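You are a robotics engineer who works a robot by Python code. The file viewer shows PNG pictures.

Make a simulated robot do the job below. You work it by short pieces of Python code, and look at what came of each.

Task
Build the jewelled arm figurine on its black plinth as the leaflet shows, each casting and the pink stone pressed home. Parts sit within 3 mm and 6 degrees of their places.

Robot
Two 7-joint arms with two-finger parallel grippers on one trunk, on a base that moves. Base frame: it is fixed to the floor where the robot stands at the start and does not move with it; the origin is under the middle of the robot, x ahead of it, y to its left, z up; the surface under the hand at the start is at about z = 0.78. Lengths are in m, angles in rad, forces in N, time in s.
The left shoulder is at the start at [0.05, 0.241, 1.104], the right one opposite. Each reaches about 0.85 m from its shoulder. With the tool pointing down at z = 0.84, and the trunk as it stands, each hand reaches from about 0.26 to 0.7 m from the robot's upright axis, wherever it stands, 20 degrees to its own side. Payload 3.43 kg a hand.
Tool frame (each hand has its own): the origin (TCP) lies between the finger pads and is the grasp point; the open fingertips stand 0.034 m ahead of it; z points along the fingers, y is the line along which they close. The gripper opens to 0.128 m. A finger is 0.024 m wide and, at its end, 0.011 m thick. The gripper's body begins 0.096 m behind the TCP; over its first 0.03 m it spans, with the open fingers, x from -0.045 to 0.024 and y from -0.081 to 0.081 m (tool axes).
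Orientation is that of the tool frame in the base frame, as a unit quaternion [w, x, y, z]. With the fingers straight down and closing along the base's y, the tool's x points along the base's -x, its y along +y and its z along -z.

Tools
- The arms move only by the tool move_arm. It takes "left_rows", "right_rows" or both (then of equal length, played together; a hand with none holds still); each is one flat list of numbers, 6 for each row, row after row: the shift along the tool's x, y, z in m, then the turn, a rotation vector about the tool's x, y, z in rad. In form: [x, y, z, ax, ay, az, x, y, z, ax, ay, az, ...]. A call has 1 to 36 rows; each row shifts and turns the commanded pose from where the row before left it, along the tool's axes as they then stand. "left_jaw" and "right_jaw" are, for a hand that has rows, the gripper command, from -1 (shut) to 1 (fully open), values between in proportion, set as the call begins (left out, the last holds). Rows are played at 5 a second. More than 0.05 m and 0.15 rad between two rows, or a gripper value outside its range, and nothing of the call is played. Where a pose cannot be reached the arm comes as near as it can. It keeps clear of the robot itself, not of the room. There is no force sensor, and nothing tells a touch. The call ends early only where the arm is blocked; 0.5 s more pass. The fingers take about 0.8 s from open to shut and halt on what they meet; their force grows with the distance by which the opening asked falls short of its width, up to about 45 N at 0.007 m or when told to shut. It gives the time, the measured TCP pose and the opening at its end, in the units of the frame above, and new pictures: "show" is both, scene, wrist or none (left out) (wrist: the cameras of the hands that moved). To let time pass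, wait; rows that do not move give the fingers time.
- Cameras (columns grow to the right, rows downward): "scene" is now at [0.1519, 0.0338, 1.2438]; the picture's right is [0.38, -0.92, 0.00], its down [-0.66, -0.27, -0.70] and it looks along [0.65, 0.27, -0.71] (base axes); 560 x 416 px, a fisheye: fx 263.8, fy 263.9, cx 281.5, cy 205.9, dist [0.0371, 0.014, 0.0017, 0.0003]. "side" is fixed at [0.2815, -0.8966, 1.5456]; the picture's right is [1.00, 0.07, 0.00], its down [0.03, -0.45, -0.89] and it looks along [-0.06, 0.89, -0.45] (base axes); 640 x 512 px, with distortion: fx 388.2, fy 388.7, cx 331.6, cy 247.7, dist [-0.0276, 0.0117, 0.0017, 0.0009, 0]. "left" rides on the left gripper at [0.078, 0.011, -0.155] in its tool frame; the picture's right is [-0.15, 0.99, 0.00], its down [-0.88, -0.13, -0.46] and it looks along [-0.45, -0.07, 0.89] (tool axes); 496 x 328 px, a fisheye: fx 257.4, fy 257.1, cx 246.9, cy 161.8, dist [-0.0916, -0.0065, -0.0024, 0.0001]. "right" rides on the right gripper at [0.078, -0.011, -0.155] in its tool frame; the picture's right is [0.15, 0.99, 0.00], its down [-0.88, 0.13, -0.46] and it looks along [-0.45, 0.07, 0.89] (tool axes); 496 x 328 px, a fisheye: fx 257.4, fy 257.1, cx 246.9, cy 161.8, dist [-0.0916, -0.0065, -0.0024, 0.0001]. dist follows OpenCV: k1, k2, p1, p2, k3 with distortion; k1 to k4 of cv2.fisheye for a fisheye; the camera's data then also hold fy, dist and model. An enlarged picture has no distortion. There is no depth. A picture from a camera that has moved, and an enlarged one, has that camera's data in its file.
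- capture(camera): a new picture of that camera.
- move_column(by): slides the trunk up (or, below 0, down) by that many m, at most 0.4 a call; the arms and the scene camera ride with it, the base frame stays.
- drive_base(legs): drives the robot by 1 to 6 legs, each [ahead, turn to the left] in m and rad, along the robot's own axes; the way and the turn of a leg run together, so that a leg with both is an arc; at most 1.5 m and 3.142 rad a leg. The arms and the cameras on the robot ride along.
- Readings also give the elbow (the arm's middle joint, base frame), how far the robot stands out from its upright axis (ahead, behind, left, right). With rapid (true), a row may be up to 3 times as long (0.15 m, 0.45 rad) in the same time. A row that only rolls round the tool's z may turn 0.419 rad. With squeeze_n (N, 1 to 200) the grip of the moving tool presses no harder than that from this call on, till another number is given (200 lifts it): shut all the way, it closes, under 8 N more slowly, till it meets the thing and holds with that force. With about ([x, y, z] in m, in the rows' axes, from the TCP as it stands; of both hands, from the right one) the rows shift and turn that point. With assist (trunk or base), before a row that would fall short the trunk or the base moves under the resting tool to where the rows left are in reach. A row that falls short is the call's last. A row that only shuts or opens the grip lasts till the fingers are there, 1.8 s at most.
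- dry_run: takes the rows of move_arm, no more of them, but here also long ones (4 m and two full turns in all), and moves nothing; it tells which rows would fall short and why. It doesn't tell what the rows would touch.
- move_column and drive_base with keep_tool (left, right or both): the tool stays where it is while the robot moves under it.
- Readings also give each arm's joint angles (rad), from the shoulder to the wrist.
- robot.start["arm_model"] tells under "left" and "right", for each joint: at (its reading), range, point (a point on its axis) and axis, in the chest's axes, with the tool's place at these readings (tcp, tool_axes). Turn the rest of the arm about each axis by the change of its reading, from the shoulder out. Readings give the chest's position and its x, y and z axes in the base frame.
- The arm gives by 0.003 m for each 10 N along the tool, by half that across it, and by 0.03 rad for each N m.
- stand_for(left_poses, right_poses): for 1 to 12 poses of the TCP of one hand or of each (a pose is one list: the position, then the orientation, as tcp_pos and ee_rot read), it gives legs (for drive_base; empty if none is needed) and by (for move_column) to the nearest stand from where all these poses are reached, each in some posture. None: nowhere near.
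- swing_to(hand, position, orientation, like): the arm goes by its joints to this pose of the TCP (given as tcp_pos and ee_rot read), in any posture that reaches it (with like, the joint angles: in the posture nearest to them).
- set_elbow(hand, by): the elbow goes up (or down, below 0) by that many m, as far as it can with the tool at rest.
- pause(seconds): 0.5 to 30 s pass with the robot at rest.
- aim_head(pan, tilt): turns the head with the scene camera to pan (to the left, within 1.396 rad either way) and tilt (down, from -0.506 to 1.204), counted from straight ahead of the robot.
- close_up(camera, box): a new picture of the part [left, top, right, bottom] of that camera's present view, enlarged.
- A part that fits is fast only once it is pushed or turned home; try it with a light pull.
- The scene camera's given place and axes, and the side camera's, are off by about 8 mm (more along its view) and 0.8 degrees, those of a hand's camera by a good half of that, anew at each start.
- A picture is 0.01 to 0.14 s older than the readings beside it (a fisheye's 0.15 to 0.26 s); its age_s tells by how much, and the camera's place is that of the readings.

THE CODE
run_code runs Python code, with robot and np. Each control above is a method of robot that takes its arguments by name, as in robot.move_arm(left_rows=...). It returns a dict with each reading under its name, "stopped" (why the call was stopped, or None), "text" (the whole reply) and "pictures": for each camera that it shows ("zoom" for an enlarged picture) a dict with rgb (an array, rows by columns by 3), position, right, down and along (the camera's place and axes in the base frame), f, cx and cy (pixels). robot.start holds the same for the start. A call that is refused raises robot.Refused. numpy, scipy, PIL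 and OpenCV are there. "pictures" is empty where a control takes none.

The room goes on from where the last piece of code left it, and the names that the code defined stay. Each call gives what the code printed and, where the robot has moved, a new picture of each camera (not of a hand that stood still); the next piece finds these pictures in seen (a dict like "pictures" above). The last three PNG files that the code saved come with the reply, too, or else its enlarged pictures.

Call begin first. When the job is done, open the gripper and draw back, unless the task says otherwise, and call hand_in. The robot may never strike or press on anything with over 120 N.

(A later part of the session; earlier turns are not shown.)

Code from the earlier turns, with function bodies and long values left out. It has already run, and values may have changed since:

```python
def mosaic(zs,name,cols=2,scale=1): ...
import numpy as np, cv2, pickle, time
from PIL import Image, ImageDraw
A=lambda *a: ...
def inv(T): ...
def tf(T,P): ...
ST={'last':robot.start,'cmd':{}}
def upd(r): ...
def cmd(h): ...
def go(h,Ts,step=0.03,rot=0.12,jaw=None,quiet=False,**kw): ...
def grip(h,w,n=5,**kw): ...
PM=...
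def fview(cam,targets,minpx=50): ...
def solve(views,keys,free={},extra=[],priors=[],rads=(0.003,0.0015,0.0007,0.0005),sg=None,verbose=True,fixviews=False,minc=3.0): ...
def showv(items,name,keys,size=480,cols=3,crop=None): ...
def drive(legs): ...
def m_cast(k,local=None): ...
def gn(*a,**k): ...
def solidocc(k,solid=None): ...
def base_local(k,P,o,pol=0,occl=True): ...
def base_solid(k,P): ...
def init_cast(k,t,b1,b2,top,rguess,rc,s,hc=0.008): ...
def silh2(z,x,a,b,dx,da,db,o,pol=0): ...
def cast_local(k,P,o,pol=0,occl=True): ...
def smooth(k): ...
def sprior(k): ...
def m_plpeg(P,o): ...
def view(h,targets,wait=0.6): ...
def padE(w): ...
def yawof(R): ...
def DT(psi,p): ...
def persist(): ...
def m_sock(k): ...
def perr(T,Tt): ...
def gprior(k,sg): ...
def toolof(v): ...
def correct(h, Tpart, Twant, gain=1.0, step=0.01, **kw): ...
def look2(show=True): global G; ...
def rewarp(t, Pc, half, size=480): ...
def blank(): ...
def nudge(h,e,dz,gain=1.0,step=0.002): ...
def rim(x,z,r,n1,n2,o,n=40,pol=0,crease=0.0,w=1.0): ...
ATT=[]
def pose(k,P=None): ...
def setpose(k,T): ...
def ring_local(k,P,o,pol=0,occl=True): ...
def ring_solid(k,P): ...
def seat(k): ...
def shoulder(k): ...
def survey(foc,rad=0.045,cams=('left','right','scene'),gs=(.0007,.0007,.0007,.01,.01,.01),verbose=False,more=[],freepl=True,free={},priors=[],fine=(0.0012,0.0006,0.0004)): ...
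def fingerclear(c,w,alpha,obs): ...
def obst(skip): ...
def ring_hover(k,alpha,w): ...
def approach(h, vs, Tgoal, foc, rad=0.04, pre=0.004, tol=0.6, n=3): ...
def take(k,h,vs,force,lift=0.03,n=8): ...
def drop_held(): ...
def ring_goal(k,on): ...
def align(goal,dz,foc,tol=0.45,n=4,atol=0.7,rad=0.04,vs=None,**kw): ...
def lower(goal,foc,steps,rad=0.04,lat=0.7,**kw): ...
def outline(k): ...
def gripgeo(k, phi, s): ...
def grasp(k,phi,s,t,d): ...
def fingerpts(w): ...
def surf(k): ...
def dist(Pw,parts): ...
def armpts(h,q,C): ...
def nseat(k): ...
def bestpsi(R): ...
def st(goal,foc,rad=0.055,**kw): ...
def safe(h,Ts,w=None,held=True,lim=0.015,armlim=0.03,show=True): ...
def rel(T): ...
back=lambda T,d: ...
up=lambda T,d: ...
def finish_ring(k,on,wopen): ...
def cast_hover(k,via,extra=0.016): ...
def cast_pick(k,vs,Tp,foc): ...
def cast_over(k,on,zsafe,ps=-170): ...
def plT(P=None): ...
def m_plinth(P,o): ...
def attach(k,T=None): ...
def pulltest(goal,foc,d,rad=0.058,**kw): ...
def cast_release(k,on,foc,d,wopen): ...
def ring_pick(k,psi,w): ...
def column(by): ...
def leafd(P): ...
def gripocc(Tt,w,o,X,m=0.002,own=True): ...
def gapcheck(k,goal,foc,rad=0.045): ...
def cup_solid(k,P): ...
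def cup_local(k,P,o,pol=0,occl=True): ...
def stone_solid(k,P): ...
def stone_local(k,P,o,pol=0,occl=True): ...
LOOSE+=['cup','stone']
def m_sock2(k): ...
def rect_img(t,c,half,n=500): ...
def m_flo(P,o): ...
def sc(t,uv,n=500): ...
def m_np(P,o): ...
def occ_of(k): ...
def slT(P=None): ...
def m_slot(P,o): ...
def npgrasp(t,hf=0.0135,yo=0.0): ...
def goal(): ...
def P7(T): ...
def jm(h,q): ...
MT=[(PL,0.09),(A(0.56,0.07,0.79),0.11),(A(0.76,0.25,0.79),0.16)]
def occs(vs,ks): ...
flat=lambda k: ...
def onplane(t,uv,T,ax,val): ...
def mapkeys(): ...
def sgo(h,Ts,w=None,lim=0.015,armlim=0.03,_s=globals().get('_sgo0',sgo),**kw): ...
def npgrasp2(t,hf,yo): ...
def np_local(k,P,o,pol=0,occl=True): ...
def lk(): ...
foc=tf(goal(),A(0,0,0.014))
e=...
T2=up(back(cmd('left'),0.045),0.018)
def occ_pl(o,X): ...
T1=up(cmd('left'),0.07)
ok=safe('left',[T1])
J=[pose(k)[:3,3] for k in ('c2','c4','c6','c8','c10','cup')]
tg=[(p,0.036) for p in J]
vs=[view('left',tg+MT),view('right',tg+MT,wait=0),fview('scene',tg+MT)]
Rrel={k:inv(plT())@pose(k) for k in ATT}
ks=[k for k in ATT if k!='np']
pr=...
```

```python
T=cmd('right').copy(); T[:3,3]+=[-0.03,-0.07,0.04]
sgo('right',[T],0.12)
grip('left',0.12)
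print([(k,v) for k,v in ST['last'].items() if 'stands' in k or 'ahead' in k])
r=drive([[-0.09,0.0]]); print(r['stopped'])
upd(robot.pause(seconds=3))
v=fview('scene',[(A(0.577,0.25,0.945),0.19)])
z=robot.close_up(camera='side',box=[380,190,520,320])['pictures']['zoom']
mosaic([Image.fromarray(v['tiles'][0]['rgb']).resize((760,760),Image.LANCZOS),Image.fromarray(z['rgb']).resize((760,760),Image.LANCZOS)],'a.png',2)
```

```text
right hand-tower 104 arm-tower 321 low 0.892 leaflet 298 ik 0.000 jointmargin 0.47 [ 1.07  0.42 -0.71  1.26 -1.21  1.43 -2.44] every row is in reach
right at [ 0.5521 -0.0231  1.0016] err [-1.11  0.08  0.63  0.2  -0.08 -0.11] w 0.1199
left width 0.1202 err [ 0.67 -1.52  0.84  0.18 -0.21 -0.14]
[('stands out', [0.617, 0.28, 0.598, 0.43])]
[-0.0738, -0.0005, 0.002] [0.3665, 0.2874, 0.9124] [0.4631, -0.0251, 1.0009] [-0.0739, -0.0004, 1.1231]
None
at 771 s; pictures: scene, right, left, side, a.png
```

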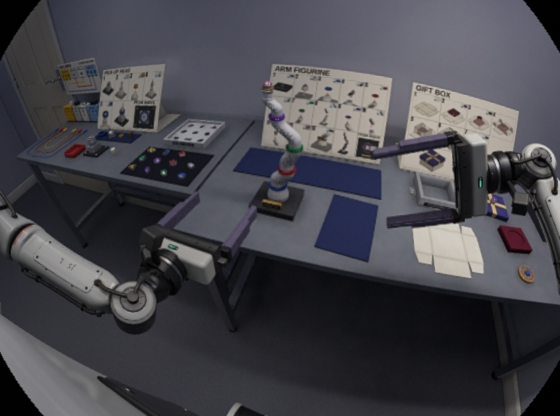

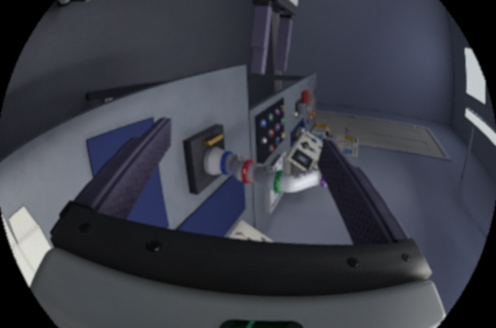

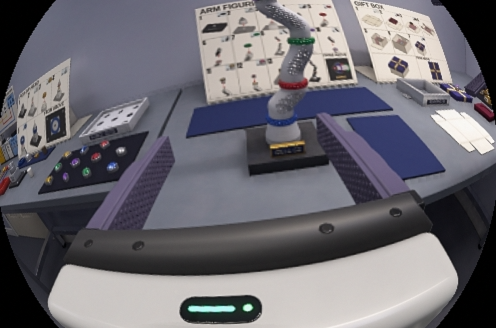

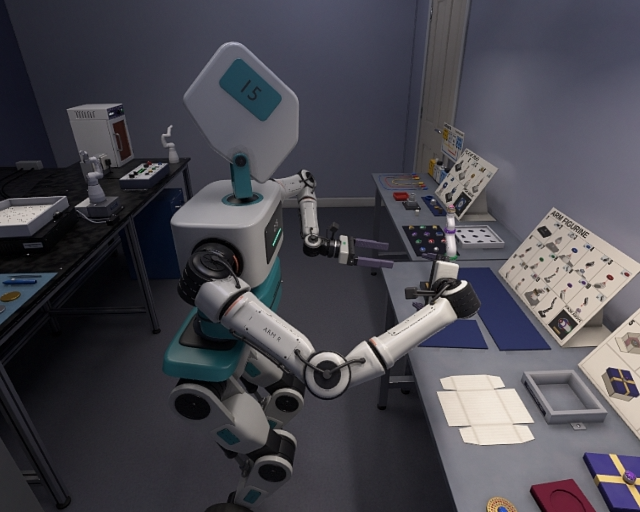

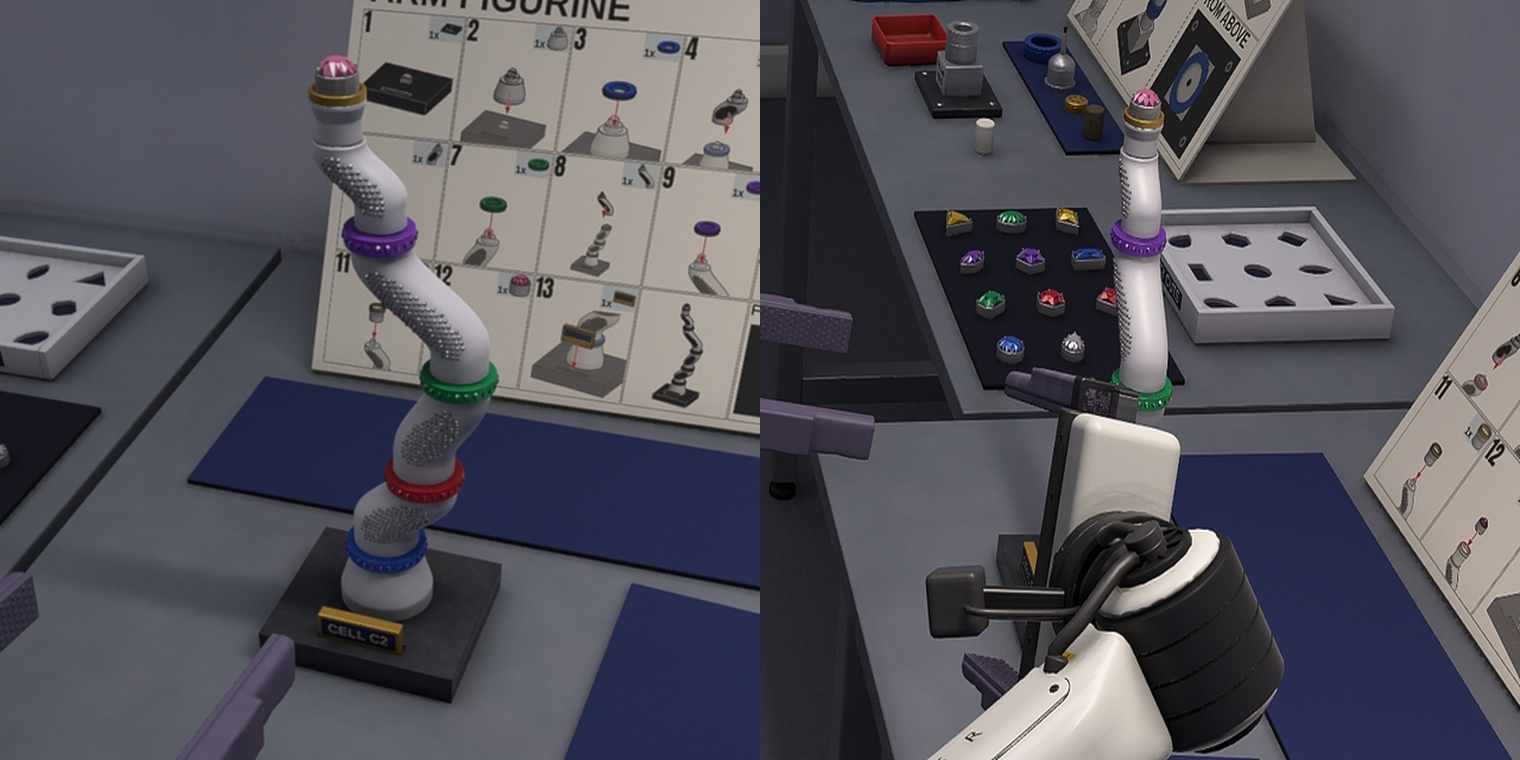

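Request:
hand_in()

```text
Handed in.
```

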